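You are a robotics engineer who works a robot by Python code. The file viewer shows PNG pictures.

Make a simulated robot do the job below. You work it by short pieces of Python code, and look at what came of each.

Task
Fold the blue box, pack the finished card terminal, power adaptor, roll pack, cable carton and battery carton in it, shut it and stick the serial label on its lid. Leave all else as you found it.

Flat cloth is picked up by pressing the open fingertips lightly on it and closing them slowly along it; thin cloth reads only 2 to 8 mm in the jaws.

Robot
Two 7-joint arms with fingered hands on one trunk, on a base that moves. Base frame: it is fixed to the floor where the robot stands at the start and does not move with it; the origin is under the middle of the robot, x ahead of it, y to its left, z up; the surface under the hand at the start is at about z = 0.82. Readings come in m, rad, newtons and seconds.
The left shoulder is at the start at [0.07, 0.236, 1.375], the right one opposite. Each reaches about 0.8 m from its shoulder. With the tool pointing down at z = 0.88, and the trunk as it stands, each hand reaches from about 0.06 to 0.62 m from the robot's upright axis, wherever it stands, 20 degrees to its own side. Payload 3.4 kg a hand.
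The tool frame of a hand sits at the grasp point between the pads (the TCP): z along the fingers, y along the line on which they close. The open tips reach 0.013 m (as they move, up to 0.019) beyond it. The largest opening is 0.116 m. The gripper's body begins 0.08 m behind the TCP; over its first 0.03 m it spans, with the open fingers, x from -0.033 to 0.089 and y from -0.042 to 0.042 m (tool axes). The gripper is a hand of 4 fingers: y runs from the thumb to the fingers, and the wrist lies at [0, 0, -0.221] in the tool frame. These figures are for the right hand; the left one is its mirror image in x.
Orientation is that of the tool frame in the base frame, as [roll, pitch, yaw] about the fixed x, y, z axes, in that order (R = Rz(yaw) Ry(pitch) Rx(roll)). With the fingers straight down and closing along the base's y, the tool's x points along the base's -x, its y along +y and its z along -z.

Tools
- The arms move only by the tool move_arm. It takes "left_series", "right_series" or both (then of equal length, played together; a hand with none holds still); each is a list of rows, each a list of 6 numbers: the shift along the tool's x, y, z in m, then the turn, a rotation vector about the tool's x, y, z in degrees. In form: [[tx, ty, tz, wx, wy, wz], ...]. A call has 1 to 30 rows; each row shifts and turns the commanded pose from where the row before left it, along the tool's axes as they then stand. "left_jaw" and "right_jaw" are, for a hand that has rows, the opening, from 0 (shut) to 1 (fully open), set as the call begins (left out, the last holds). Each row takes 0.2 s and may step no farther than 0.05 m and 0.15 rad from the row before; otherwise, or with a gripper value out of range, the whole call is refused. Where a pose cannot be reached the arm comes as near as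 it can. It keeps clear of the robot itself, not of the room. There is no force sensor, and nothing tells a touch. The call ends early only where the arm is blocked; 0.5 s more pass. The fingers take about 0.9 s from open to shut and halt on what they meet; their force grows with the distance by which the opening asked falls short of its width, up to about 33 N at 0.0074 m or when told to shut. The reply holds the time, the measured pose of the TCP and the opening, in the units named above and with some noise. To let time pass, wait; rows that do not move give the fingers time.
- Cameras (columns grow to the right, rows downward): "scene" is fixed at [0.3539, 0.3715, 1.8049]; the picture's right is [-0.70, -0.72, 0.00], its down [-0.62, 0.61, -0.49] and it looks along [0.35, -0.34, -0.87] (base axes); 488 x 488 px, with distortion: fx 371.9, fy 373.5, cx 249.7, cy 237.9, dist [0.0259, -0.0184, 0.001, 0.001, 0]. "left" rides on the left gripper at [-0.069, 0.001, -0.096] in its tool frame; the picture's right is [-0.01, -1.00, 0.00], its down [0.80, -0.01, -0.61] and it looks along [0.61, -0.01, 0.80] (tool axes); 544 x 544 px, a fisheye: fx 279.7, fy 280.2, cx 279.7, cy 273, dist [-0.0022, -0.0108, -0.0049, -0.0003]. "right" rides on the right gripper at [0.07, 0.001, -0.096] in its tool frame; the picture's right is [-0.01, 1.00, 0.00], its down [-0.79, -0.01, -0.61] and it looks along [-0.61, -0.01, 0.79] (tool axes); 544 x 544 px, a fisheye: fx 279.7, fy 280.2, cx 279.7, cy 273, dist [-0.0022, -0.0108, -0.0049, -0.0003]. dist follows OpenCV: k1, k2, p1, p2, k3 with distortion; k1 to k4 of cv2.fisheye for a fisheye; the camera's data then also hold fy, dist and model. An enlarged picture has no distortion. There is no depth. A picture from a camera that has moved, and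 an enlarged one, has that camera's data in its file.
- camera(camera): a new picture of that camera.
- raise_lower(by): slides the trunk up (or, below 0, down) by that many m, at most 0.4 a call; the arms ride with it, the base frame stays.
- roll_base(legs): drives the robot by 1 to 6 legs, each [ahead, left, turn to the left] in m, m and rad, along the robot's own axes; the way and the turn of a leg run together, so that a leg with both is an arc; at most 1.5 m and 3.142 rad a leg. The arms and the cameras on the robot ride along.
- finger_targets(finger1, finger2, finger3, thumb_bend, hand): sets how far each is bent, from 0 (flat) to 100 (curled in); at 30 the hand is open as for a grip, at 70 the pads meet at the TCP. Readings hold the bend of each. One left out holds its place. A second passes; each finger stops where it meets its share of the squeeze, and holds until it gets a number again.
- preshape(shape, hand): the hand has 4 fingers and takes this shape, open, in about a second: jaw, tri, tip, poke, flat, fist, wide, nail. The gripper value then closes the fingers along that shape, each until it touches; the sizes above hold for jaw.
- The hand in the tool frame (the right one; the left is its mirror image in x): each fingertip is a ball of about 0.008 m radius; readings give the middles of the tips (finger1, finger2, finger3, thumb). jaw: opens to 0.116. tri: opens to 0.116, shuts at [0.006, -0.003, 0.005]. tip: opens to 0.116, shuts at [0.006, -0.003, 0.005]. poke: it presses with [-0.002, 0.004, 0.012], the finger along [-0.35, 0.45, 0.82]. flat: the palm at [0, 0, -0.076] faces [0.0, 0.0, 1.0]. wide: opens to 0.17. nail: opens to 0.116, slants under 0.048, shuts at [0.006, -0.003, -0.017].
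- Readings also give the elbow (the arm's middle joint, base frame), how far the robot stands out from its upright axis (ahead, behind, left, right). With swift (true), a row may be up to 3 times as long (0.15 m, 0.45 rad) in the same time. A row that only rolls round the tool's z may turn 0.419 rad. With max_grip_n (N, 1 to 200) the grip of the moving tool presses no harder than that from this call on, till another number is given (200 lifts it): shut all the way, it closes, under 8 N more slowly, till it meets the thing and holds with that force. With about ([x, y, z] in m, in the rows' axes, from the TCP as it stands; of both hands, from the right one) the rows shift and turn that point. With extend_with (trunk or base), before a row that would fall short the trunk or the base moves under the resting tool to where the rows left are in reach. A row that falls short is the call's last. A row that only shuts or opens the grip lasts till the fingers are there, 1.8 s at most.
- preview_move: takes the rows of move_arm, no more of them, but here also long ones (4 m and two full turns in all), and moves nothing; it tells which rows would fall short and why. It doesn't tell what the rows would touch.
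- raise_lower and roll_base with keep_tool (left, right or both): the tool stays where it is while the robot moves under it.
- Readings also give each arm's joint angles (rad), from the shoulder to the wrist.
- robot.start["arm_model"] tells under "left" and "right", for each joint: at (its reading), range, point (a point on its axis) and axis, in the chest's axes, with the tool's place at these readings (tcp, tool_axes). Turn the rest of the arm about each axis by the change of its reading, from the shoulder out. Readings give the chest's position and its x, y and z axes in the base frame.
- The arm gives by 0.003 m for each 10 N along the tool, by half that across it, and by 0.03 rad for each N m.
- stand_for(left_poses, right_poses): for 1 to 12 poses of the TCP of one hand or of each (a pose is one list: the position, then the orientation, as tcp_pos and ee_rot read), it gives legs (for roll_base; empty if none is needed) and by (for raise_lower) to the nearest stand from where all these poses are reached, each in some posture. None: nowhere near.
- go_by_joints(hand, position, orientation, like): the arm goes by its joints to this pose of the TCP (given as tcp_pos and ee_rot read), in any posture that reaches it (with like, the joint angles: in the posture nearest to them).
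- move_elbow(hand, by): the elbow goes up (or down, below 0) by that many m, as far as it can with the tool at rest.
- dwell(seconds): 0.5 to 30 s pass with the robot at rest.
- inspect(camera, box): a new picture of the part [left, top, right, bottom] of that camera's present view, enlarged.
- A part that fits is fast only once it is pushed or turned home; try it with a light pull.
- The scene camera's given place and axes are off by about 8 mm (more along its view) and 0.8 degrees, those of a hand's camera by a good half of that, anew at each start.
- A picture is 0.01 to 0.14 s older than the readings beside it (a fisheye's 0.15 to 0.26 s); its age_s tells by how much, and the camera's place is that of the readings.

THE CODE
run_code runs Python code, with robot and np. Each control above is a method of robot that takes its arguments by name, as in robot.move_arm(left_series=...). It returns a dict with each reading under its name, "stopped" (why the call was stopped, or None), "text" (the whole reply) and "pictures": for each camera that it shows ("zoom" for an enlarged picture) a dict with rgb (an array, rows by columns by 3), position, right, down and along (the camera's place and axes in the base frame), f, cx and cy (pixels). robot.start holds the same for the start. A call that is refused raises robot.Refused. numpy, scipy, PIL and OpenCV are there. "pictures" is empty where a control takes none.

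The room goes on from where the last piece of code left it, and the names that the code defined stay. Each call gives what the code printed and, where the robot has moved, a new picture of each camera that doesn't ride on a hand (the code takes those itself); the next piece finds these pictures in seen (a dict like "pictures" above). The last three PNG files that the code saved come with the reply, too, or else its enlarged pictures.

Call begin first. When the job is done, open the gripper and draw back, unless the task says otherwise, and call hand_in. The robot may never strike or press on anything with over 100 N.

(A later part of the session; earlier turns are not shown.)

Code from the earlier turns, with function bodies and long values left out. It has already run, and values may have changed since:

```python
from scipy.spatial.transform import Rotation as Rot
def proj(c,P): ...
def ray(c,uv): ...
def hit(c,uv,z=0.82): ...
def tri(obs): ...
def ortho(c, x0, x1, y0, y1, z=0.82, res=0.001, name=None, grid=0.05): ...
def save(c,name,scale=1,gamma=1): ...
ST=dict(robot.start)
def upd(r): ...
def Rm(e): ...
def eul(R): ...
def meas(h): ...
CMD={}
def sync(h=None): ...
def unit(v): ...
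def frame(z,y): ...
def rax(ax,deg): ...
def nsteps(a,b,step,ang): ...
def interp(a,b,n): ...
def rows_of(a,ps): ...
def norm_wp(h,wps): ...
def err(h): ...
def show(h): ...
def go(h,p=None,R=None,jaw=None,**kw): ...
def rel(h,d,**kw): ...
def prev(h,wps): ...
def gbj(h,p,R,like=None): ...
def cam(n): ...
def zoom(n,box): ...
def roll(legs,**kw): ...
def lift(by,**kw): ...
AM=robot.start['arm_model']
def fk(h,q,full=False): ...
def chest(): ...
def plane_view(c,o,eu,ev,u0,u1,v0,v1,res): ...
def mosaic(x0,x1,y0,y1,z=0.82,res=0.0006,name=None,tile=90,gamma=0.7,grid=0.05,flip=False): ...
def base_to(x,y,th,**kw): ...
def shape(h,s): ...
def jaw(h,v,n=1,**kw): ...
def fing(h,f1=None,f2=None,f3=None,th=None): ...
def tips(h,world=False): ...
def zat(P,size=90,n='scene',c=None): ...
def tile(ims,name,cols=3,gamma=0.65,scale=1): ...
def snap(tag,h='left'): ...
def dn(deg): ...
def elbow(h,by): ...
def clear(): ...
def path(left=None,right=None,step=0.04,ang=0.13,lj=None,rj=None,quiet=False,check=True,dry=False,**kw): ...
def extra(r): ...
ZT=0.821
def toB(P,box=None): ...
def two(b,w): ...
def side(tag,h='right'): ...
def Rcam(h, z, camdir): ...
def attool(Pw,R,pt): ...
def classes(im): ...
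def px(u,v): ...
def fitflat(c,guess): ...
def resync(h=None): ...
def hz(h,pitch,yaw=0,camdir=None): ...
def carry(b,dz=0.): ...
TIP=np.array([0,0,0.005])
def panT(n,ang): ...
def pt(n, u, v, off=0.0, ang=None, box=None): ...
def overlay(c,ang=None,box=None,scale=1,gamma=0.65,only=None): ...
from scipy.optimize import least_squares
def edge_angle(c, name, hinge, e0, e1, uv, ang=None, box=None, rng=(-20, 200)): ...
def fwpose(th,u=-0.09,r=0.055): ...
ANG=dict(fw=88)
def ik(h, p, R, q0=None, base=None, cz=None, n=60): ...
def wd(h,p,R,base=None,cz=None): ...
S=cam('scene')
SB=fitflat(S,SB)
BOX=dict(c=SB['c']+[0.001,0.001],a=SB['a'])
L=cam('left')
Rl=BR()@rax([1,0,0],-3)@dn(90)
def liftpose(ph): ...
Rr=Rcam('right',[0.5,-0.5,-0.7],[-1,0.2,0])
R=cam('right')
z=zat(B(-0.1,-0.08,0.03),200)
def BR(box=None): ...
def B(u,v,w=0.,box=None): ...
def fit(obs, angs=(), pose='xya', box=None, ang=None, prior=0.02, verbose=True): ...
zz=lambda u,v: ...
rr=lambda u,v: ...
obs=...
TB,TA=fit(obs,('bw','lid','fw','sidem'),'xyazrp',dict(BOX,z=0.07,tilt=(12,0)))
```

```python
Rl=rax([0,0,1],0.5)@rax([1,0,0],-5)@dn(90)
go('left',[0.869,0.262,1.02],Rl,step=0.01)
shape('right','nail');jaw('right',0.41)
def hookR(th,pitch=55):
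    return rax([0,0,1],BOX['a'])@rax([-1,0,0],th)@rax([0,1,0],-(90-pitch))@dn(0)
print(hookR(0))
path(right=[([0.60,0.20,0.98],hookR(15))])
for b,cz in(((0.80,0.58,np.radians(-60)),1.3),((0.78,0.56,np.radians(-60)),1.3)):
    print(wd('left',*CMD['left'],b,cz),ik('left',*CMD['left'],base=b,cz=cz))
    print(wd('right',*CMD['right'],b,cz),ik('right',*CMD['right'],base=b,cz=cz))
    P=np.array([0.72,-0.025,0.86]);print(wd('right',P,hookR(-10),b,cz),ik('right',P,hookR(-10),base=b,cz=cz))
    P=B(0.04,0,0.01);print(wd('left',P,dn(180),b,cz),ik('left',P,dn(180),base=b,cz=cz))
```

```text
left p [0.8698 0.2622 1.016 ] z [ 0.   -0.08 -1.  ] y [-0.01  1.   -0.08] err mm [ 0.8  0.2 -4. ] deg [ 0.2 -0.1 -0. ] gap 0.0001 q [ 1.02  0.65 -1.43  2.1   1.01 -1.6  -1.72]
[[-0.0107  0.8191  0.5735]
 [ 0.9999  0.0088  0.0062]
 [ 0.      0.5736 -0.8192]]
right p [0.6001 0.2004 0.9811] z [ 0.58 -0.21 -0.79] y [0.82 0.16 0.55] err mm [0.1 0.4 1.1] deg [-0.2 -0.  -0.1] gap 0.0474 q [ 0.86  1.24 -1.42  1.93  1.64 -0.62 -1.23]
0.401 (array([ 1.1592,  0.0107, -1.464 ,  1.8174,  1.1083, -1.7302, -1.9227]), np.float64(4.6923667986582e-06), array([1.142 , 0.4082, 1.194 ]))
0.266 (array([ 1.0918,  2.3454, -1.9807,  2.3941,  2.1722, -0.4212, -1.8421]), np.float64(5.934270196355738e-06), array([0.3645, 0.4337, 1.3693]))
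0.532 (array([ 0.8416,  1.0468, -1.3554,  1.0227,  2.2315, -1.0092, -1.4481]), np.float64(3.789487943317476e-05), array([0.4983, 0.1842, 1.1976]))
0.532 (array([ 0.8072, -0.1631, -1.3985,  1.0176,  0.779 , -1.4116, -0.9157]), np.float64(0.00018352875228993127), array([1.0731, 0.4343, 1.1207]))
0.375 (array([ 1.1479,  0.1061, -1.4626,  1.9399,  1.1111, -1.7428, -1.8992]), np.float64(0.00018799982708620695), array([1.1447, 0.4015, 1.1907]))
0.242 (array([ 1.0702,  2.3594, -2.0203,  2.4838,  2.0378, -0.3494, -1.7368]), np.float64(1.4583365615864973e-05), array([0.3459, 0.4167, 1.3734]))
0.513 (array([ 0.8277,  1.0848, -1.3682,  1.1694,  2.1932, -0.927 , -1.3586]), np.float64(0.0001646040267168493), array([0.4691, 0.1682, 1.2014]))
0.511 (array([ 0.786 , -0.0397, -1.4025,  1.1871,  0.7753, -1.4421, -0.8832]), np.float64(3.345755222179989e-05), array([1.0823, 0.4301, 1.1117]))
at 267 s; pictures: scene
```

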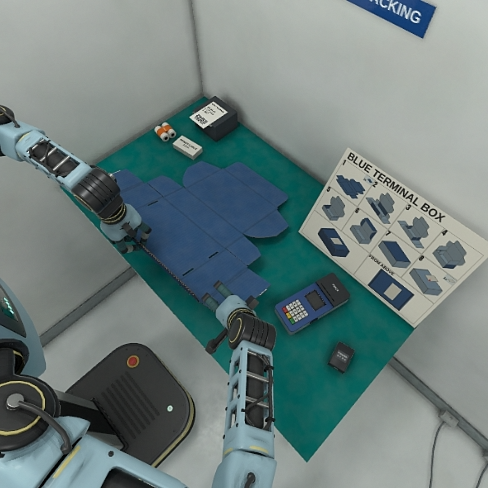

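```python
go('right',[0.61,0.12,0.985],hookR(0))
def base_arc(x,y,th,**kw):
    # shift, then turn, in two legs
    return base_to(x,y,np.radians(th),**kw)
base_arc(0.79,0.57,-62,keep_tool='both')
lift(-0.06,keep_tool='both');resync('right');show('left');show('right');print(clear())
go('right',[0.645,0.0,0.95],hookR(-15))
R=cam('right');z=zat([0.72,0.03,0.88],200)
TB2=dict(c=np.array([0.866,0.185]),a=0.4,z=0.115,tilt=(19,0))
tile([overlay(R,TA,TB2),overlay(z,TA,TB2)],'a.png',2,1,1.25)
```

```text
right p [0.6088 0.1202 0.9844] z [ 0.57  0.01 -0.82] y [0.82 0.01 0.57] err mm [-1.2  0.2 -0.6] deg [-0.   0.1 -0.1] gap 0.0485 q [ 1.04  0.88 -1.39  1.4   1.89 -1.04 -1.3 ]
base [0.7946, 0.5687, -1.088] stopped None out [0.38, 0.263, 0.299, 0.576]
chest [0.7936, 0.5681, 1.2942] None [-0.801, 0.139]
left p [0.8699 0.2615 1.0164] z [ 0.   -0.08 -1.  ] y [-0.01  1.   -0.08] err mm [-0.1  0.1 -0.3] deg [ 0.  -0.1 -0. ] gap 0.0001 q [ 1.14  0.09 -1.44  1.92  1.11 -1.76 -1.87]
right p [0.6093 0.1206 0.9857] z [ 0.58  0.   -0.82] y [0.82 0.01 0.58] err mm [0. 0. 0.] deg [0. 0. 0.] gap 0.0478 q [ 0.81  1.98 -1.45  2.12  2.32 -0.68 -1.51]
0.268
right p [0.6474 0.0018 0.9482] z [ 0.57  0.22 -0.79] y [ 0.82 -0.14  0.56] err mm [ 2.4  1.8 -1.8] deg [ 0.3 -0.2  0. ] gap 0.0471 q [ 0.85  1.36 -1.24  1.36  2.22 -1.19 -1.3 ]
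at 278 s; pictures: scene, a.png
```

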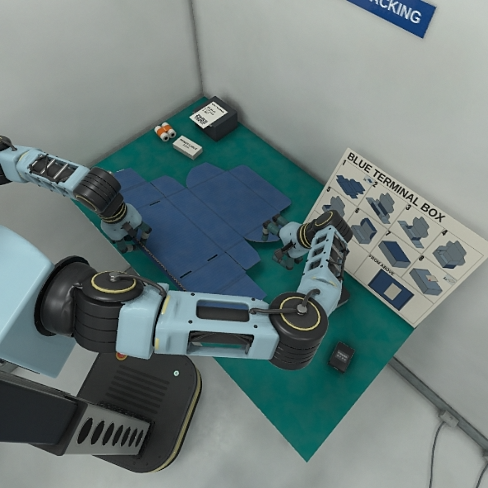

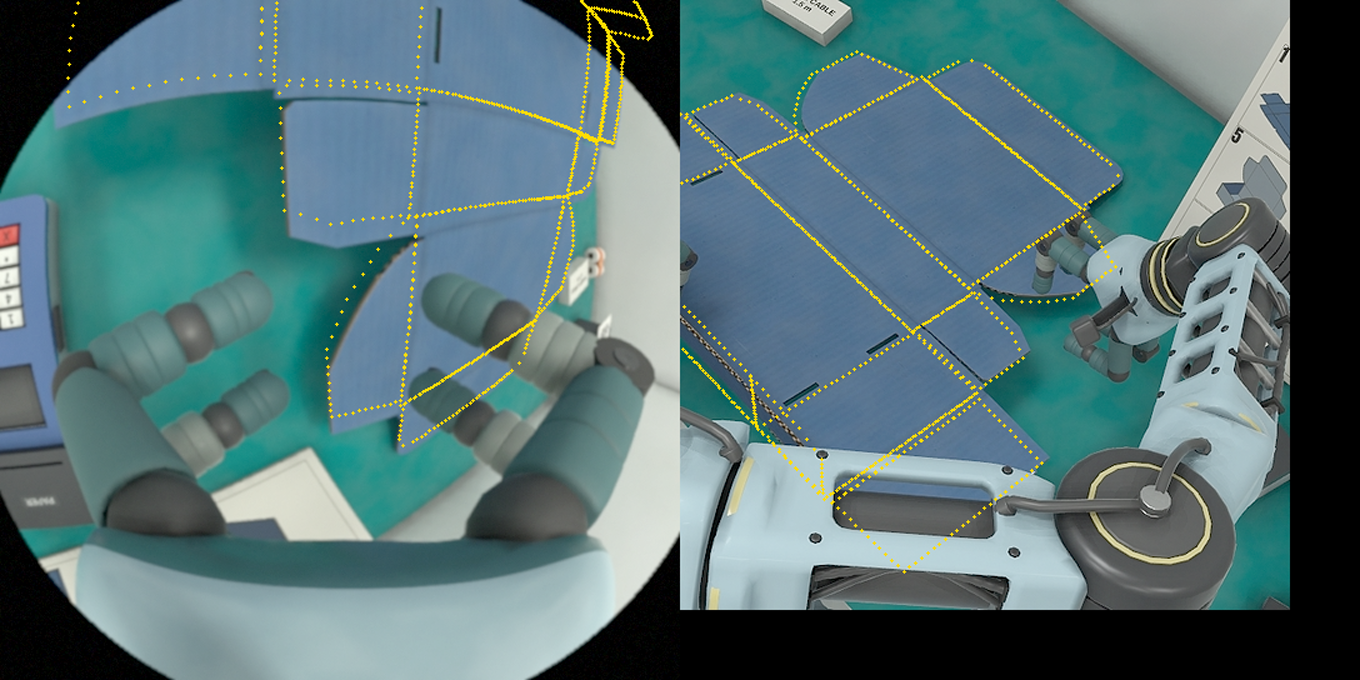

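```python
obs=[(R,'base',(-130.5,-86),rr(425,103)),(R,'lid',(-121,-165.3),rr(424,238)),(R,'wingm',(-191,-299.5),rr(332,433)),(R,'inm',(-295.7,-79.5),rr(55,128)),(R,'ebm',(-209.5,-147),rr(290,237)),(z,'base',(-130.5,-86),zz(920,326)),(z,'lid',(-121,-165.3),zz(981,284)),(z,'ebm',(-209.5,-147),zz(1028,353)),(z,'base',(130.5,-86),zz(739,158)),(z,'lid',(121,-165.3),zz(809,135))]
TB,TA=fit(obs,('bw','lid'),'xyazr',TB2,TA,prior=0.1)
for n,u,v in(('wingm',-.173,-.205),('wingm',-.191,-.243),('base',0,.086),('tuck',0,-.4046)): print(n,pt(n,u,v,0,TA,TB))
LOW=tips('right')[2:].mean(0);print(LOW)
Rh=hookR(-16)
p1=pt('wingm',-0.215,-0.222,-0.018,TA,TB);p2=pt('wingm',-0.152,-0.222,-0.018,TA,TB);print(p1,p2)
path(right=[(attool(p1+[0,0,0.04],Rh,LOW),Rh),(attool(p1,Rh,LOW),Rh),(attool(p2,Rh,LOW),Rh)],step=0.012)
R=cam('right');z=zat([0.72,0.03,0.88],140)
tile([R,z],'a.png',2,0.65,1.1)
```

```text
{'c': [0.861, 0.1773], 'a': 0.7295, 'z': 0.118, 'tilt': [16.9598, 0.0]} {'bw': -1.2, 'lid': 4.3} res [ 2.2  2.   2.5  4.2 -0.8  0.6 -0.6 -0.7  2.9  2.5 -3.5 -0.1  3.   2.6 -4.6  1.9 -0.   1.9  0.1  2. ]
wingm [ 0.6905 -0.021   0.8797]
wingm [ 0.6729 -0.0581  0.8706]
base [0.8599 0.2595 0.9641]
tuck [ 0.8659 -0.2125  0.8317]
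[ 0.0002 -0.0287 -0.014 ]
[ 0.6486 -0.0337  0.8581] [ 0.7116 -0.0329  0.8581]
right p [ 0.7431 -0.0361  0.862 ] z [ 0.57  0.23 -0.79] y [ 0.82 -0.15  0.55] err mm [-0.1 -2.  -0.9] deg [-0.1 -0.1 -0.1] gap 0.0477 q [ 0.89  0.87 -1.28  0.87  2.12 -1.17 -1.35]
at 282 s; pictures: scene, a.png
```

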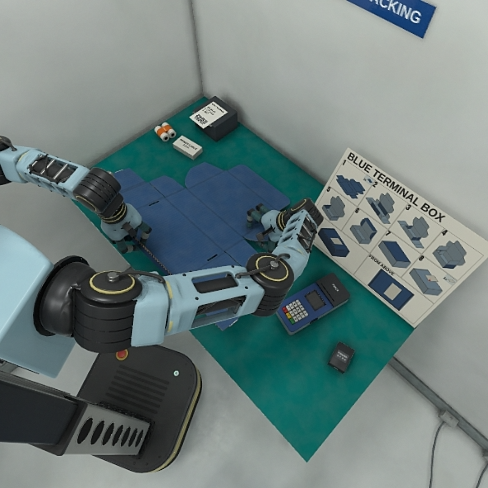

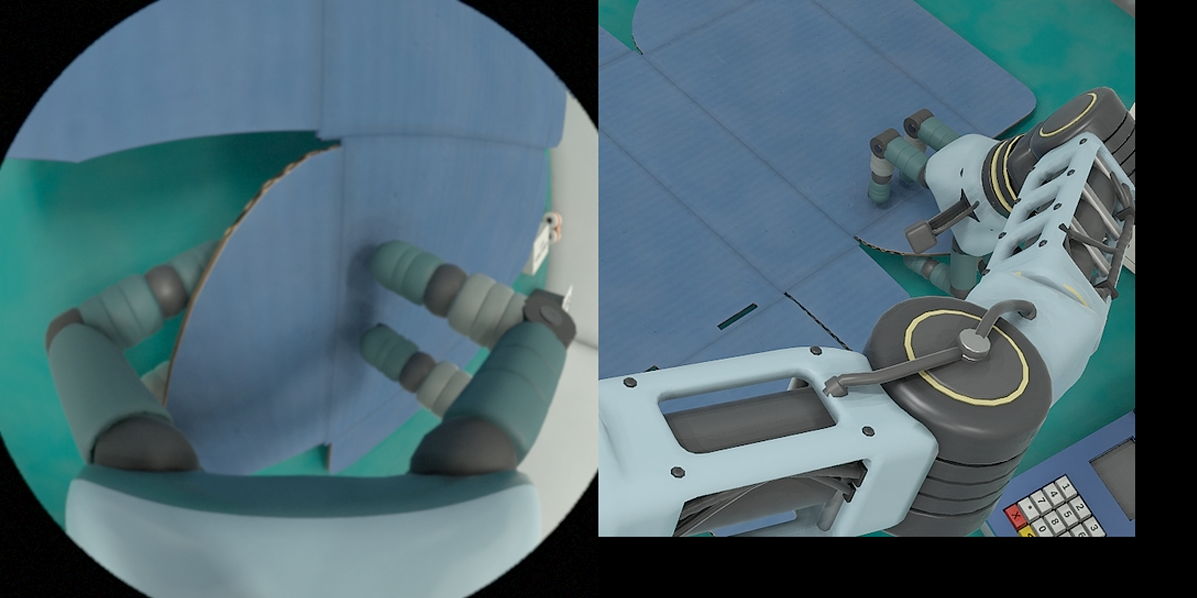

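```python
p2=np.array([0.7116,-0.0329,0.8600])
Rl=rax([0,0,1],0.5)@rax([1,0,0],-8)@dn(90)
path(left=[([0.866,0.280,0.877],Rl)],right=[(attool(p2,hookR(9),LOW),hookR(9))],step=0.01)
jaw('left',0.4)
go('left',[0.87,0.29,0.95],step=0.02)
BOX=dict(c=np.array([0.865,0.186]),a=0.6)
path(left=[(B(0.04,0.0,0.125),dn(150)),(B(0.04,-0.005,0.11),dn(180))],lj=1);resync('left')
L=cam('left');z=zat([0.8,0.1,0.85],200)
TB2=dict(BOX,z=0.012,tilt=(-8,0))
tile([overlay(L,ANG,TB2),overlay(z,ANG,TB2)],'a.png',2,1,1.25)
```

```text
left p [0.8668 0.2792 0.8755] z [ 0.   -0.14 -0.99] y [-0.01  0.99 -0.14] err mm [ 0.8 -0.8 -1.5] deg [-0.1  0.1 -0.1] gap 0.0002 q [ 0.96  0.14 -1.73  1.81  0.78 -1.46 -1.86]
right p [ 0.7431 -0.0327  0.8642] z [ 0.58 -0.12 -0.81] y [0.82 0.09 0.57] err mm [-0.1 -0.7 -0.8] deg [ 0.3 -0.2 -0.2] gap 0.0475 q [ 0.79  1.16 -1.34  1.43  1.94 -0.58 -1.28]
left p [0.8697 0.2905 0.9486] z [ 0.   -0.14 -0.99] y [-0.01  0.99 -0.14] err mm [-0.3  0.5 -1.4] deg [ 0.   0.1 -0.1] gap 0.0464 q [ 1.05  0.17 -1.62  2.    0.9  -1.63 -1.8 ]
left p [0.9053 0.1828 0.9301] z [ 0.  0. -1.] y [-1.  0. -0.] err mm [ 0.2  1.4 -0.9] deg [ 0.1 -0.  -0.2] gap 0.1151 q [ 0.9  -0.01 -1.29  1.43  0.86 -1.7  -0.76]
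at 293 s; pictures: scene, a.png
```

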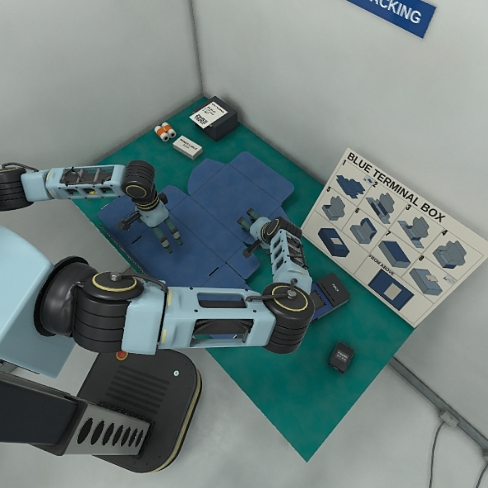

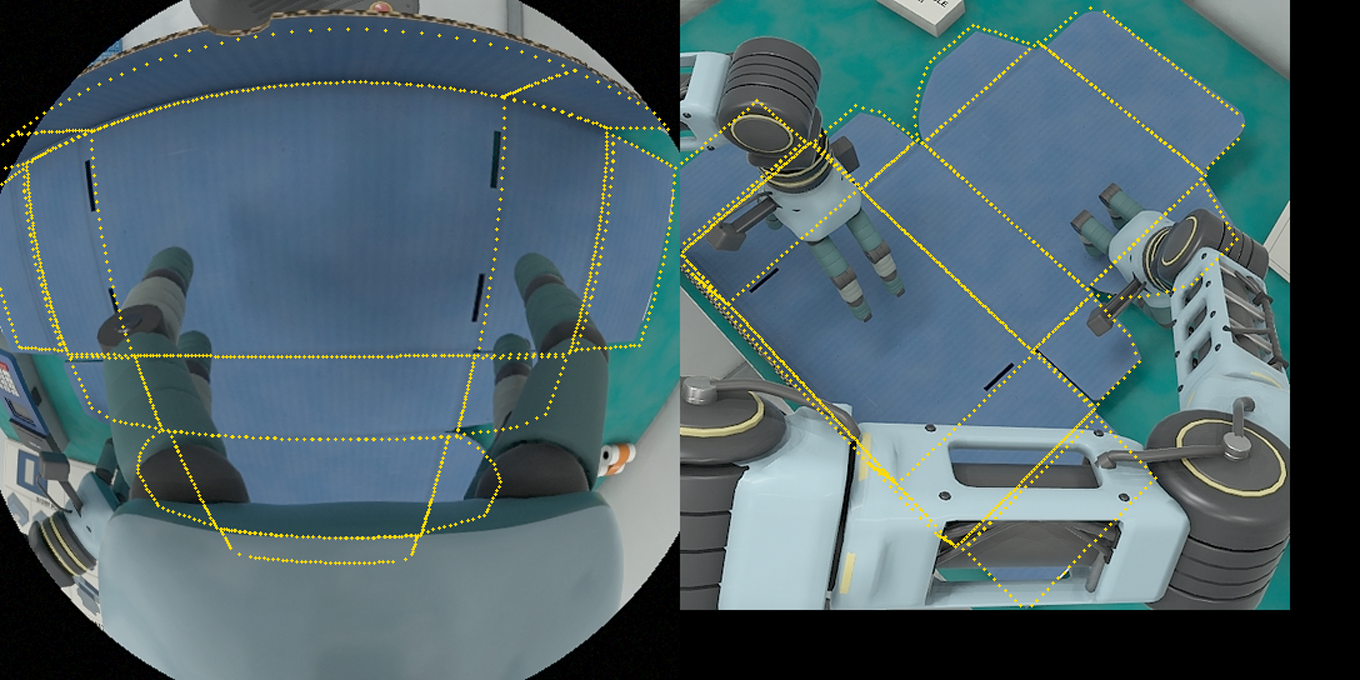

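```python
BOX=dict(c=np.array([0.862,0.187]),a=0.6)
def hookpose(th,uu=-0.150,vv=-0.222):
    s=np.clip((th-15)/85,0,1)
    R=BR()@rax([-1,0,0],th)@rax([0,0,1],20*s)@rax([0,1,0],-(90-(55-20*s)))@dn(0)
    return attool(pt('lid',uu-0.006*s,vv-0.006*s,-0.011,dict(bw=th)),R,LOW),R
path(right=[hookpose(t) for t in range(20,101,10)],dry=True)
path(left=[(B(0.035,-0.005,0.035),dn(180+BOX['a'])),(B(0.035,-0.005,0.007),None)],right=[hookpose(12),hookpose(20)],step=0.012)
path(right=[hookpose(t) for t in range(30,71,10)],step=0.012)
show('left')
R=cam('right');L=cam('left');z=zat([0.8,0.1,0.9],220)
tile([overlay(c,dict(fw=88,bw=70)) for c in(R,L,z)],'a.png',3,1,0.9)
```

```text
in reach
left p [0.8957 0.1797 0.8333] z [ 0.   -0.01 -1.  ] y [-1.   -0.01 -0.  ] err mm [-1.4 -2.7  5.3] deg [-0.3 -0.   0.1] gap 0.1145 q [ 0.8  -0.09 -1.39  1.15  0.76 -1.46 -0.83]
right p [ 0.7464 -0.0299  0.8613] z [ 0.59 -0.26 -0.76] y [0.8  0.23 0.55] err mm [ 1.  -0.5 -1.1] deg [-0.2 -0.1  0. ] gap 0.0477 q [ 0.72  1.2  -1.36  1.54  1.81 -0.34 -1.29]
right p [0.7395 0.0578 0.9451] z [ 0.73 -0.57 -0.38] y [0.64 0.76 0.11] err mm [ 1.   1.9 -0.9] deg [-0.2 -0.3  0. ] gap 0.0482 q [-0.76  0.99  0.04  2.08  0.1   0.   -0.79]
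left p [0.8955 0.1796 0.8336] z [ 0.   -0.01 -1.  ] y [-1.   -0.01 -0.  ] err mm [-1.6 -2.8  5.6] deg [-0.3 -0.   0.1] gap 0.1157 q [ 0.8  -0.08 -1.38  1.16  0.76 -1.46 -0.83]
at 299 s; pictures: scene, a.png
```

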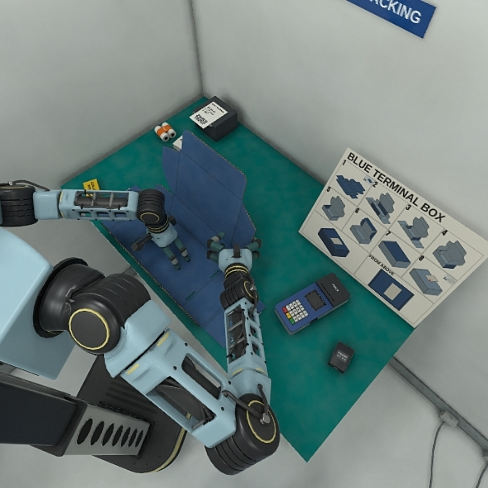

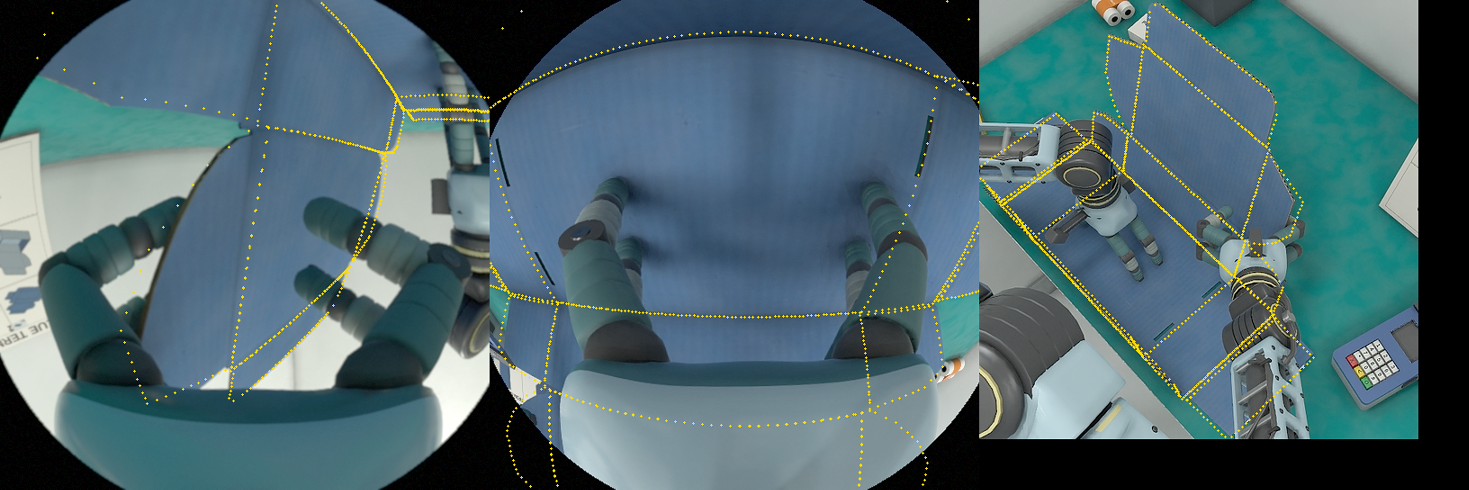

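```python
BOX=dict(c=np.array([0.860,0.185]),a=0.3)
path(right=[hookpose(t) for t in(80,92)],step=0.012)
path(right=[hookpose(t) for t in(80,70,60,52)],step=0.012)
z=zat([0.8,0.1,0.9],220)
go('left',B(0.035,0.0,0.12),step=0.025)
path(left=[(B(0.20,0.0,0.12),dn(140)),(B(0.255,-0.002,0.05),dn(90+BOX['a']))]);resync('left');print(clear())
L=cam('left');z2=zat([0.85,0.1,0.9],240)
tile([overlay(c,dict(fw=88,bw=54)) for c in(z,L,z2)],'a.png',3,1,0.9)
```

```text
right p [0.7315 0.1084 0.9528] z [ 0.76 -0.6  -0.23] y [ 0.57  0.8  -0.21] err mm [-0.6  0.9  0.3] deg [-0.  -0.   0.1] gap 0.0476 q [-0.92  0.68  0.13  2.11 -0.18  0.23 -1.11]
right p [0.7391 0.016  0.9249] z [ 0.69 -0.5  -0.53] y [0.71 0.62 0.34] err mm [ 0.7  0.5 -0.7] deg [-0.1 -0.1  0. ] gap 0.0482 q [-0.41  1.26 -0.27  1.95  0.36 -0.08 -0.52]
left p [0.8958 0.1855 0.9412] z [-0.   -0.01 -1.  ] y [-1.   -0.01  0.  ] err mm [0.8 0.3 0.2] deg [-0.3  0.   0.1] gap 0.1161 q [ 0.9  -0.03 -1.28  1.45  0.84 -1.74 -0.73]
left p [1.1145 0.1832 0.873 ] z [-0.01 -0.01 -1.  ] y [-0.    1.   -0.01] err mm [-0.5 -1.1  2. ] deg [-0.3  0.3 -0.2] gap 0.1161 q [ 1.    0.44 -1.38  1.38  1.08 -1.4  -2.7 ]
0.167
at 308 s; pictures: scene, a.png
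```

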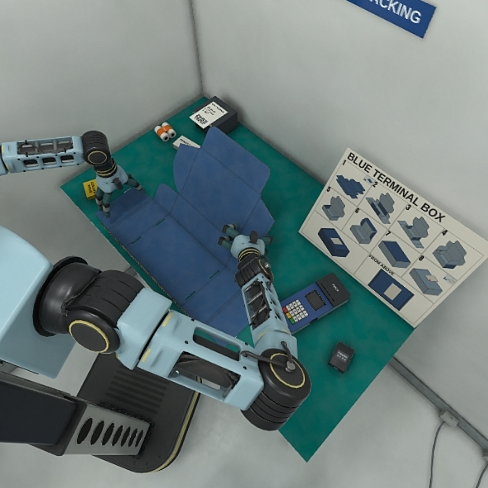

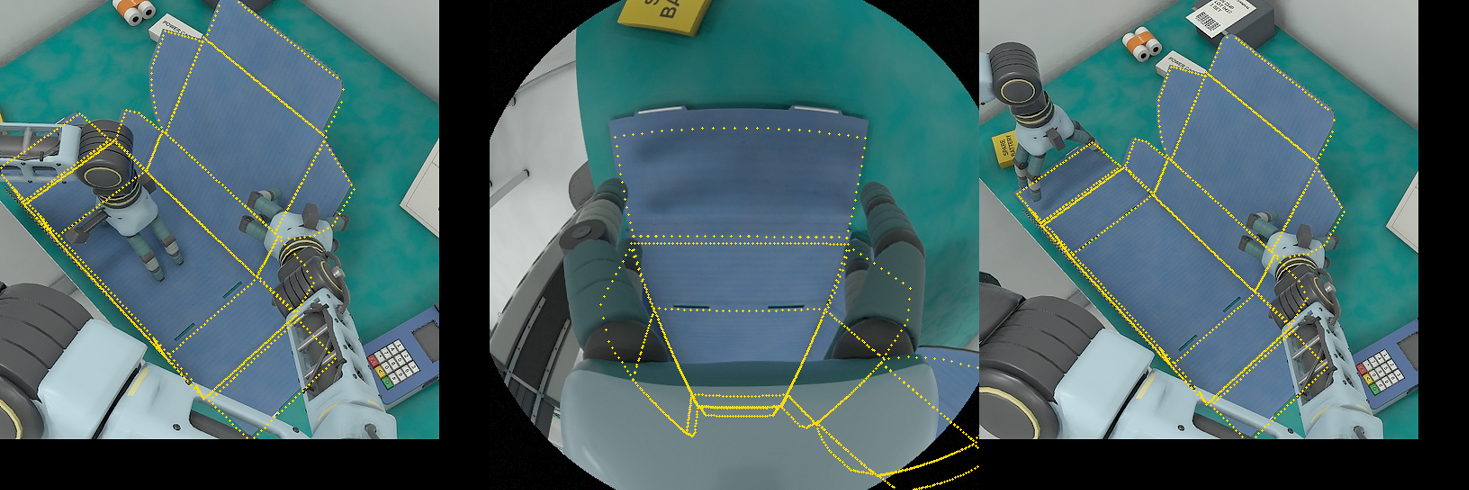

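```python
go('left',B(0.258,-0.002,0.03),jaw=0.9)
go('left',B(0.258,-0.002,0.007),step=0.01)
LOW2=tips('right')[2:].copy()
def hookpose(th,uu=-0.150,vv=-0.230):
    s=np.clip((th-15)/85,0,1)
    R=BR()@rax([-1,0,0],min(th,95))@rax([0,0,1],20*s)@rax([0,1,0],-(90-(55-20*s)))@dn(0)
    n=BR()@rax([-1,0,0],th)@np.array([0,0,1.]);ex=max((R@(t-LOW))@n for t in LOW2)
    return attool(pt('lid',uu,vv,-0.011-ex,dict(bw=th)),R,LOW),R
path(right=[hookpose(t) for t in range(60,133,8)],dry=True)
path(right=[hookpose(t) for t in range(60,117,8)],step=0.012)
R=cam('right');z=zat([0.85,0.15,0.92],240)
tile([overlay(c,dict(fw=88,bw=116)) for c in(R,z)],'a.png',2,1,1.2)
```

```text
left p [1.1184 0.1845 0.8485] z [-0. -0. -1.] y [-0.  1. -0.] err mm [ 0.4  0.1 -2.5] deg [ 0.2 -0.2 -0.2] gap 0.1033 q [ 0.97  0.43 -1.4   1.31  1.06 -1.34 -2.72]
left p [1.1196 0.1838 0.8337] z [ 0. -0. -1.] y [-0.  1. -0.] err mm [ 1.6 -0.6  5.7] deg [ 0.3 -0.3 -0.2] gap 0.1028 q [ 0.95  0.4  -1.4   1.25  1.05 -1.31 -2.75]
in reach
right p [0.7361 0.161  0.9457] z [ 0.77 -0.59 -0.23] y [ 0.54  0.8  -0.27] err mm [-0.4 -0.7 -0.1] deg [-0.   0.2 -0.2] gap 0.0474 q [-1.04  0.55  0.12  2.18 -0.32  0.28 -1.19]
at 314 s; pictures: scene, a.png
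```

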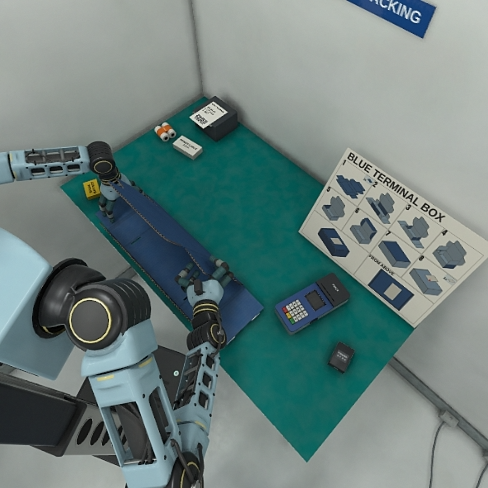

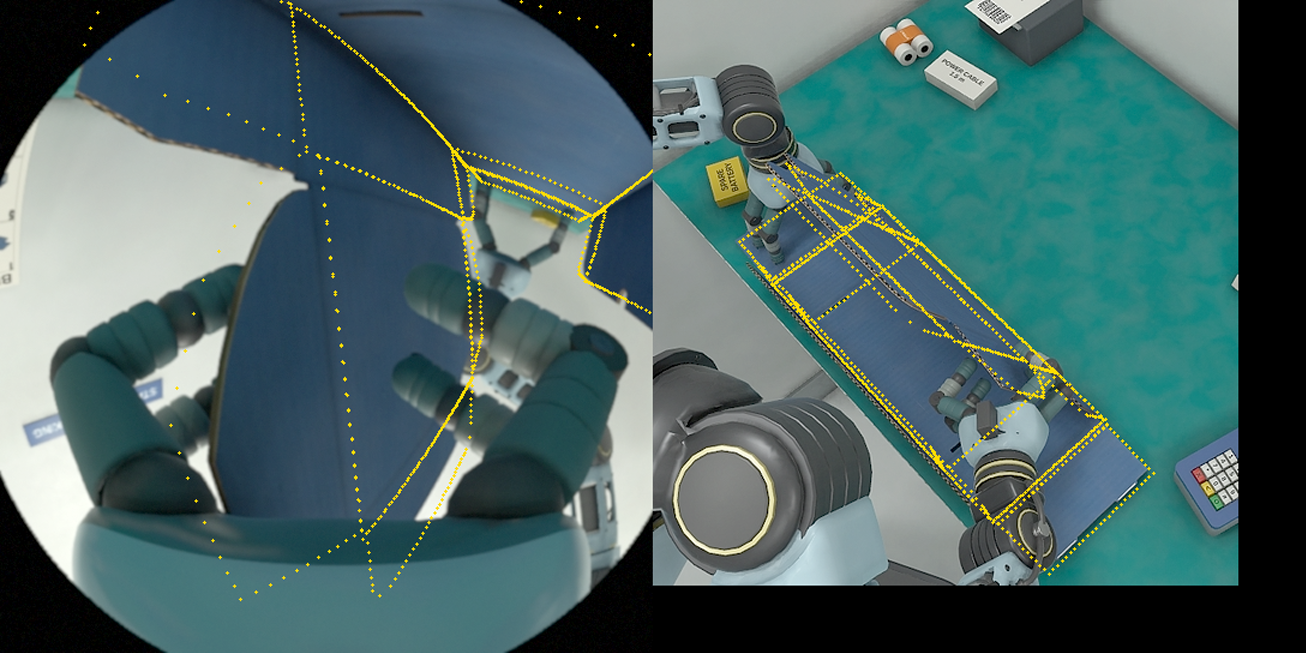

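```python
L=cam('left');z=zat([0.80,0.16,0.92],190)
tile([L,z],'a.png',2,0.55,1.4)
```

```text
at 314 s; pictures: a.png
```

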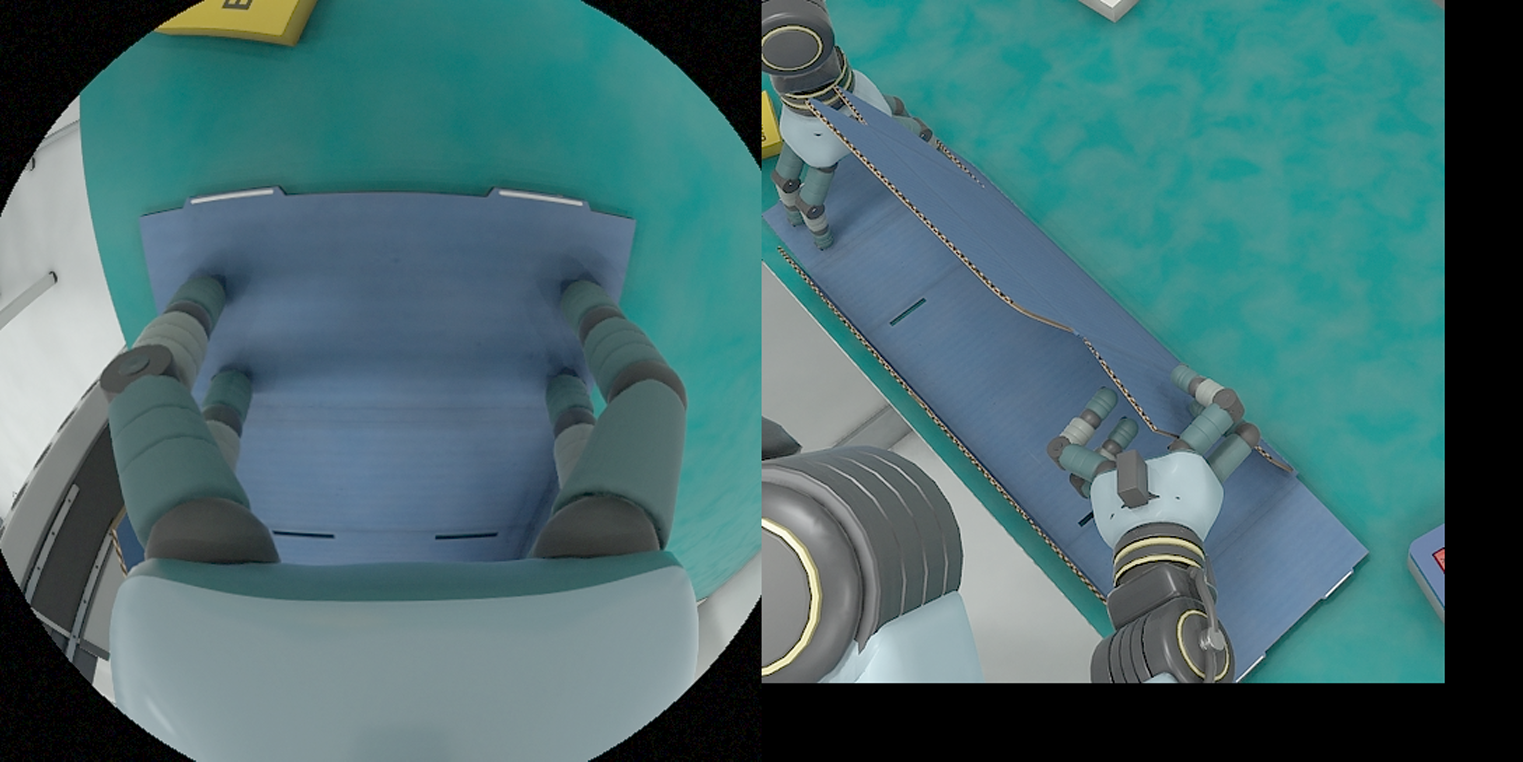

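```python
def pix(k,scale,w=544): return lambda u,v:((u-k*w*scale)/scale,v/scale)
zz=pix(1,1.4);ll=pix(0,1.4)
obs=[(z,'inm',(-295.7,-79.5),zz(1368,553)),(z,'base',(124.7,62.5),zz(892,324)),(z,'base',(124.7,28),zz(925,299)),(z,'lid',(-121,-331),zz(1078,333)),(z,'wingm',(-191,-299.5),zz(1156,431)),(z,'tuck',((-90,-404.6),(90,-404.6)),zz(900,201)),(z,'fw',((-90,164.7),(90,164.7)),zz(940,422)),(z,'ebm',(-209.5,-147),zz(1288,470))]
b,a=fit(obs,('bw','fw','wingm','lid'),'xya',BOX,dict(fw=88,bw=114))
BOX=b
path(right=[hookpose(t) for t in(120,126,131)],step=0.008)
z=zat([0.80,0.16,0.92],190)
path(right=[hookpose(t) for t in(120,110,100,90,82)],step=0.012)
z2=zat([0.80,0.16,0.92],190)
tile([overlay(z,dict(fw=88,bw=130)),overlay(z2,dict(fw=88,bw=90))],'a.png',2,1,1.4)
```

```text
{'c': [0.8663, 0.1881], 'a': 0.262} {'bw': 109.8, 'fw': 83.1, 'wingm': 13.2, 'lid': 5.6} res [ 0.4 -0.2  1.   0.9  0.5  0.9 -4.1 -8.3 -2.  -5.2  0.6  0.  10.2  6.6]
right p [0.742  0.1949 0.9311] z [ 0.77 -0.59 -0.23] y [ 0.54  0.8  -0.27] err mm [-0.6 -0.5 -0.1] deg [-0.1  0.  -0.1] gap 0.0483 q [-1.08  0.45  0.07  2.16 -0.36  0.34 -1.26]
right p [0.7443 0.086  0.955 ] z [ 0.75 -0.59 -0.3 ] y [ 0.6   0.8  -0.06] err mm [-0.5  0.5 -0.4] deg [0.1 0.2 0.2] gap 0.0471 q [-0.84  0.82  0.09  2.13 -0.13  0.07 -0.89]
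at 319 s; pictures: scene, a.png
```

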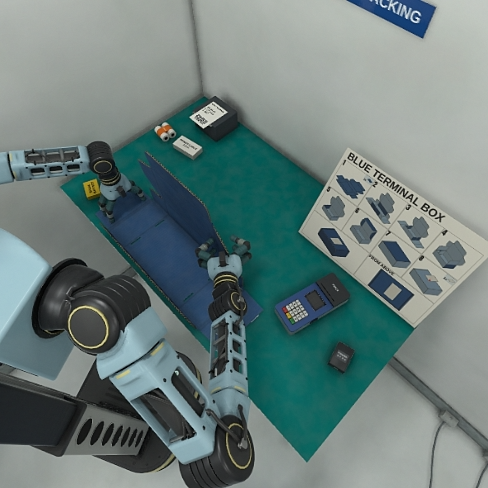

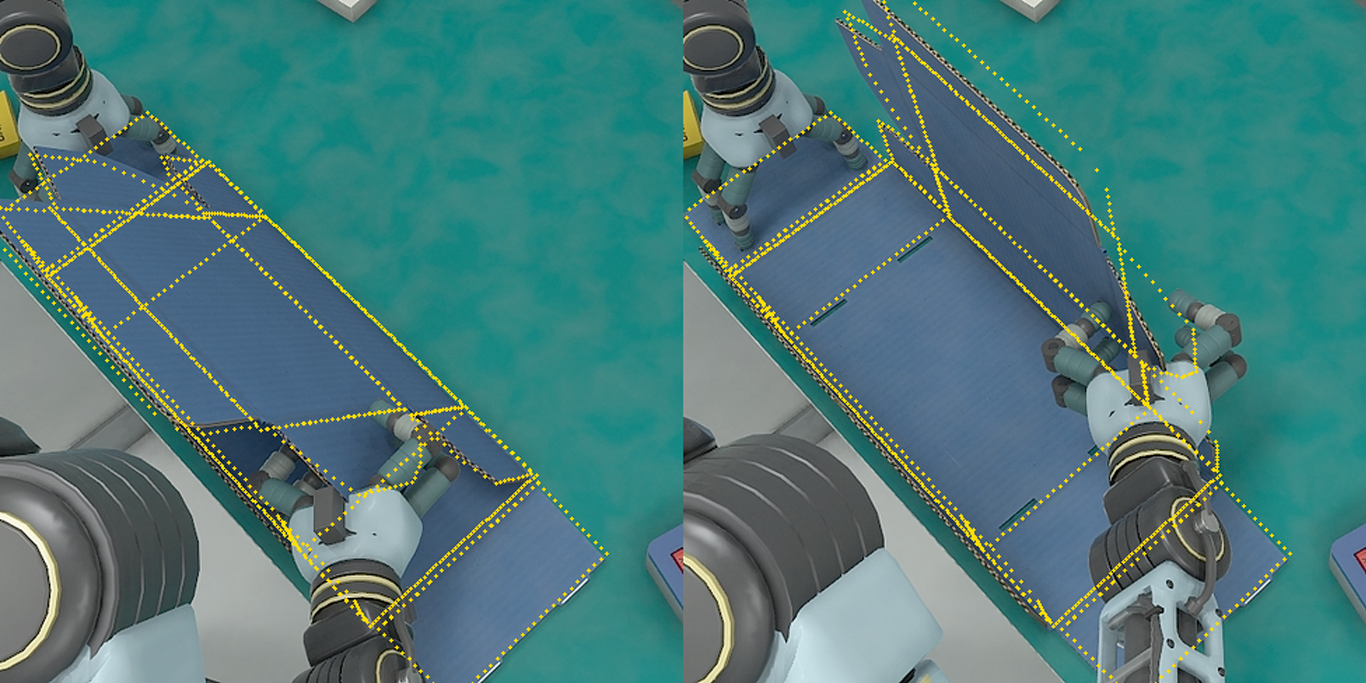

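```python
p,R_=hookpose(88)
path(right=[(p,R_),(p+[-0.085,0.0,0.0],R_)],step=0.015)
go('right',[0.60,0.15,0.97],Rcam('right',[0.85,-0.1,-0.5],[0,0.0,-1]))
R=cam('right');z=zat([0.85,0.14,0.92],230)
tile([overlay(R,dict(fw=84,bw=92)),overlay(z,dict(fw=84,bw=92))],'a.png',2,1,1.4)
```

```text
right p [0.6587 0.1018 0.9551] z [ 0.76 -0.6  -0.25] y [ 0.58  0.8  -0.15] err mm [-0.5  1.4 -0.7] deg [ 0.1 -0.1  0.1] gap 0.0472 q [-1.12  0.74  0.35  2.05 -0.13  0.4  -0.97]
right p [0.5976 0.1498 0.9711] z [ 0.86 -0.1  -0.5 ] y [0.12 0.99 0.  ] err mm [-2.4 -0.2  1.1] deg [ 0.2 -0.  -0.2] gap 0.0472 q [-1.17  0.75  0.76  1.95 -0.92  1.08 -0.14]
at 322 s; pictures: scene, a.png
```

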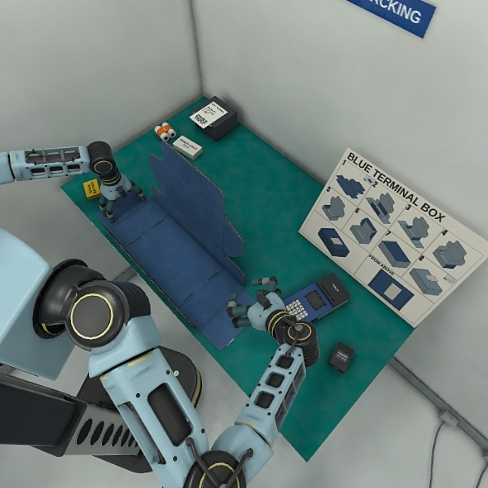

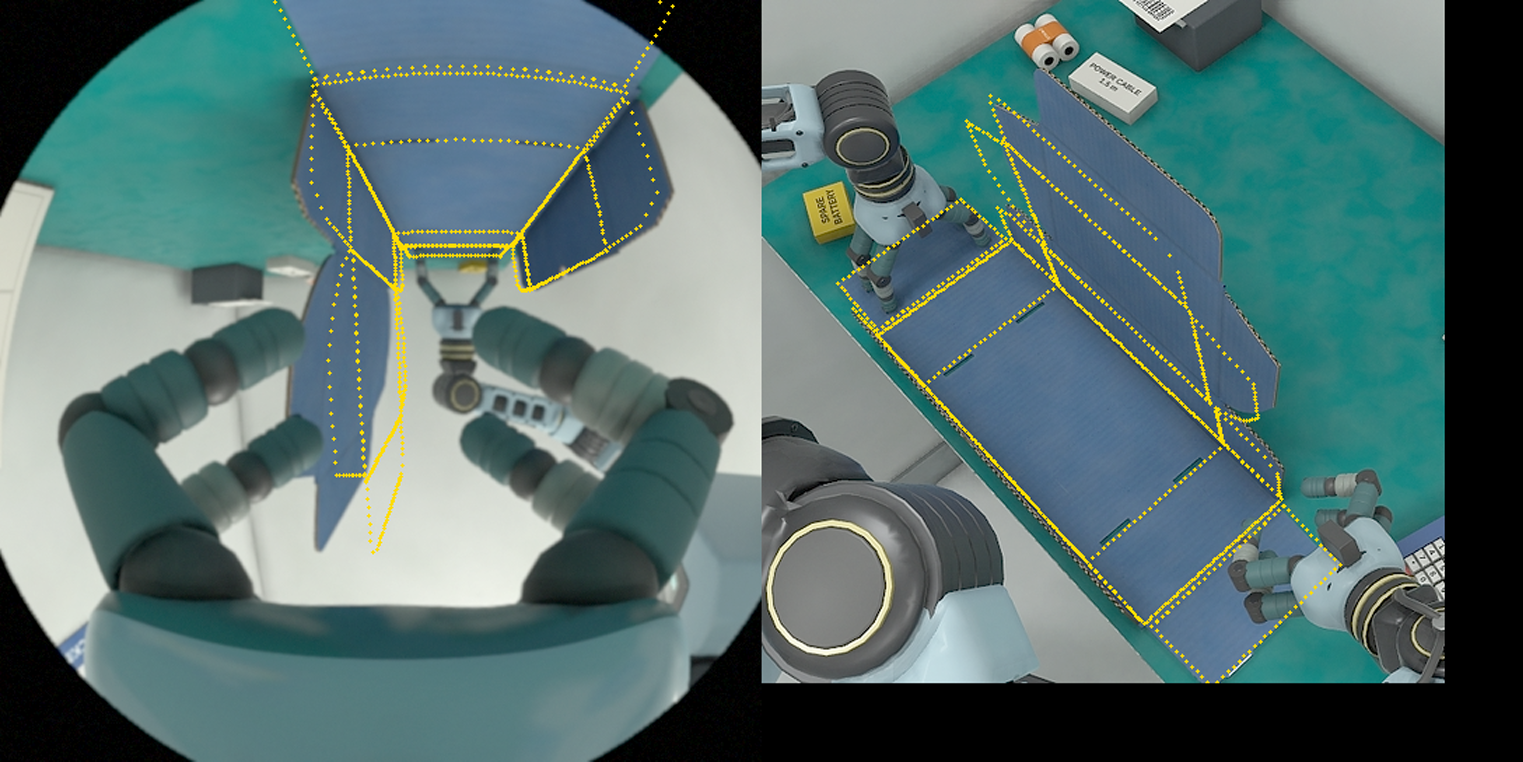

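```python
zz=pix(1,1.4);rr=pix(0,1.4)
obs=[(z,'lid',(-121,-331),zz(1223,287)),(z,'wingm',(-191,-299.5),zz(1279,364)),(z,'wingm',(-191,-237),zz(1275,408)),(z,'wingp',(191,-299.5),zz(994,103)),(z,'base',(-124.7,62.5),zz(1101,545)),(z,'base',(-124.7,-62.5),zz(1202,461)),(z,'base',(124.7,62.5),zz(943,376)),(z,'base',(124.7,-62.5),zz(1043,305)),(z,'tuck',((-90,-404.6),(90,-404.6)),zz(1130,140)),(z,'fw',((-90,164.7),(90,164.7)),zz(1000,478)),(z,'ebm',(-209.5,-147),zz(1284,470)),(R,'ebm',(-209.5,-147),rr(292,183)),(R,'efm',(-209.5,148),rr(673,188))]
b,a=fit(obs,('bw','fw','lid'),'xya',BOX,dict(fw=85,bw=85))
upd(robot.dwell(seconds=15));z2=zat([0.85,0.14,0.92],230)
save(np.abs(z2['rgb'].astype(int)-z['rgb'].astype(int))*3//2,'a.png')
```

```text
{'c': [0.8637, 0.1913], 'a': 0.1211} {'bw': 82.8, 'fw': 81.6, 'lid': 0.4} res [-0.9 -0.4 -2.4 -0.2 -1.4  2.2 -0.6 -2.2  0.1  0.2  1.1  1.8 -1.3 -0.8  0.5  1.2 -2.  -1.1  0.2 -0.7 -2.7  1.5  3.7 -1.7]
at 337 s; pictures: scene, a.png
```

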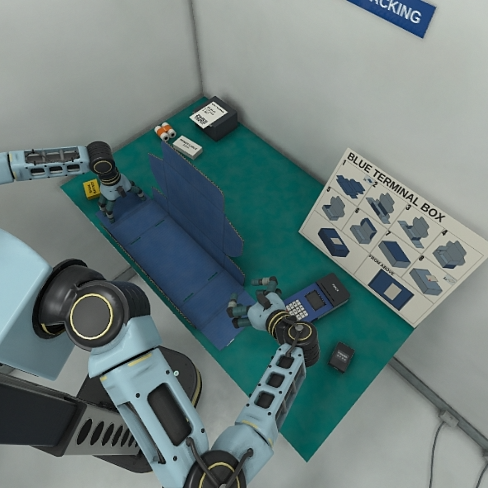

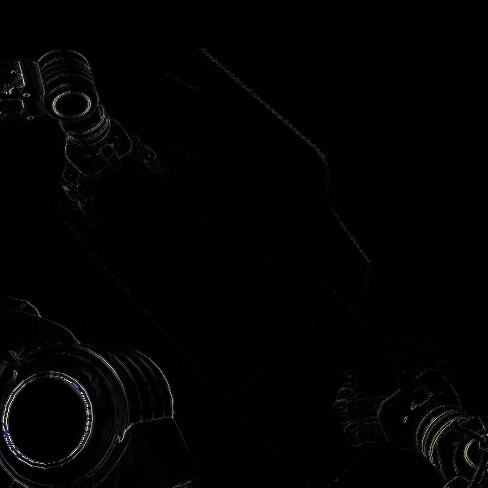

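```python
BOX=dict(c=np.array([0.8645,0.1915]),a=0.1);ANG=dict(fw=82,bw=83)
hp=lambda t:hookpose(t,-0.155,-0.232)
p,R_=hp(80)
path(right=[(p+[-0.08,0.0,0.0],R_),(p,R_)],step=0.02)
path(right=[hp(t) for t in(90,100,110,120,128,134,138)],step=0.012)
z=zat([0.82,0.16,0.92],210);R=cam('right')
p,R_=hp(88)
path(right=[hp(t) for t in(125,112,100,88)]+[(p+[-0.08,0.0,0.0],R_)],step=0.015)
z2=zat([0.82,0.16,0.92],210)
upd(robot.dwell(seconds=6));z3=zat([0.82,0.16,0.92],210)
tile([overlay(z,dict(fw=82,bw=137)),overlay(z2,dict(fw=82,bw=90)),overlay(z3,dict(fw=82,bw=90))],'a.png',3,1,1)
```

```text
right p [0.7357 0.0871 0.9573] z [ 0.74 -0.6  -0.31] y [ 0.62  0.78 -0.04] err mm [-2.2  3.2  0.4] deg [-0.2 -0.  -0.4] gap 0.0472 q [-0.8   0.44  0.25  2.15 -1.51  0.38  0.31]
right p [0.7354 0.2138 0.924 ] z [ 0.77 -0.6  -0.22] y [ 0.54  0.79 -0.28] err mm [-0.4  0.   0.8] deg [-0.7 -0.1 -0.3] gap 0.0479 q [-1.05 -0.08  0.27  2.14 -1.16  0.72 -0.73]
right p [0.6571 0.1036 0.9544] z [ 0.75 -0.61 -0.25] y [ 0.59  0.79 -0.15] err mm [-0.1 -0.5 -3.3] deg [-0.2 -0.1 -0.2] gap 0.0462 q [-0.88  0.25  0.51  2.05 -1.12  0.71 -0.24]
at 354 s; pictures: scene, a.png
```

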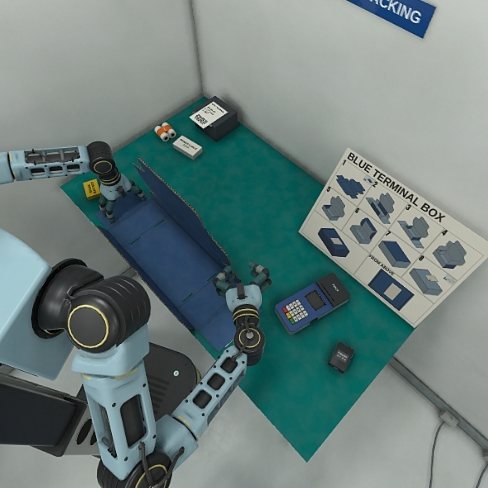

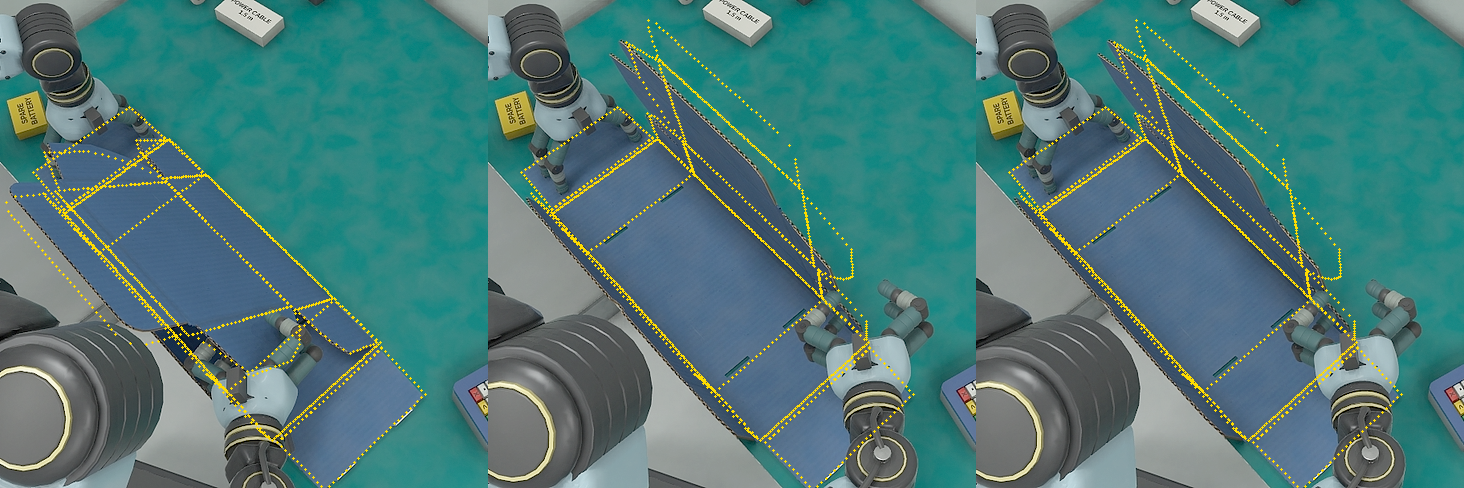

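```python
rel('right',[-0.04,0,0.01],step=0.015)
go('right',[0.58,0.17,0.97],Rcam('right',[0.85,-0.1,-0.5],[0,0.0,-1]))
R=cam('right');z=zat([0.85,0.14,0.92],230)
tile([R,z],'a.png',2,0.6,1.4)
```

```text
right p [0.6177 0.1038 0.9687] z [ 0.75 -0.61 -0.25] y [ 0.59  0.79 -0.15] err mm [ 0.5 -0.3  1. ] deg [-0.1 -0.2 -0.2] gap 0.0462 q [-0.91  0.26  0.63  2.02 -1.04  0.8  -0.25]
right p [0.5807 0.171  0.9706] z [ 0.86 -0.1  -0.5 ] y [ 0.12  0.99 -0.  ] err mm [0.7 1.  0.6] deg [-0.  -0.1 -0.2] gap 0.0462 q [-0.92  0.44  0.83  1.96 -1.21  1.4  -0.04]
at 356 s; pictures: scene, a.png
```

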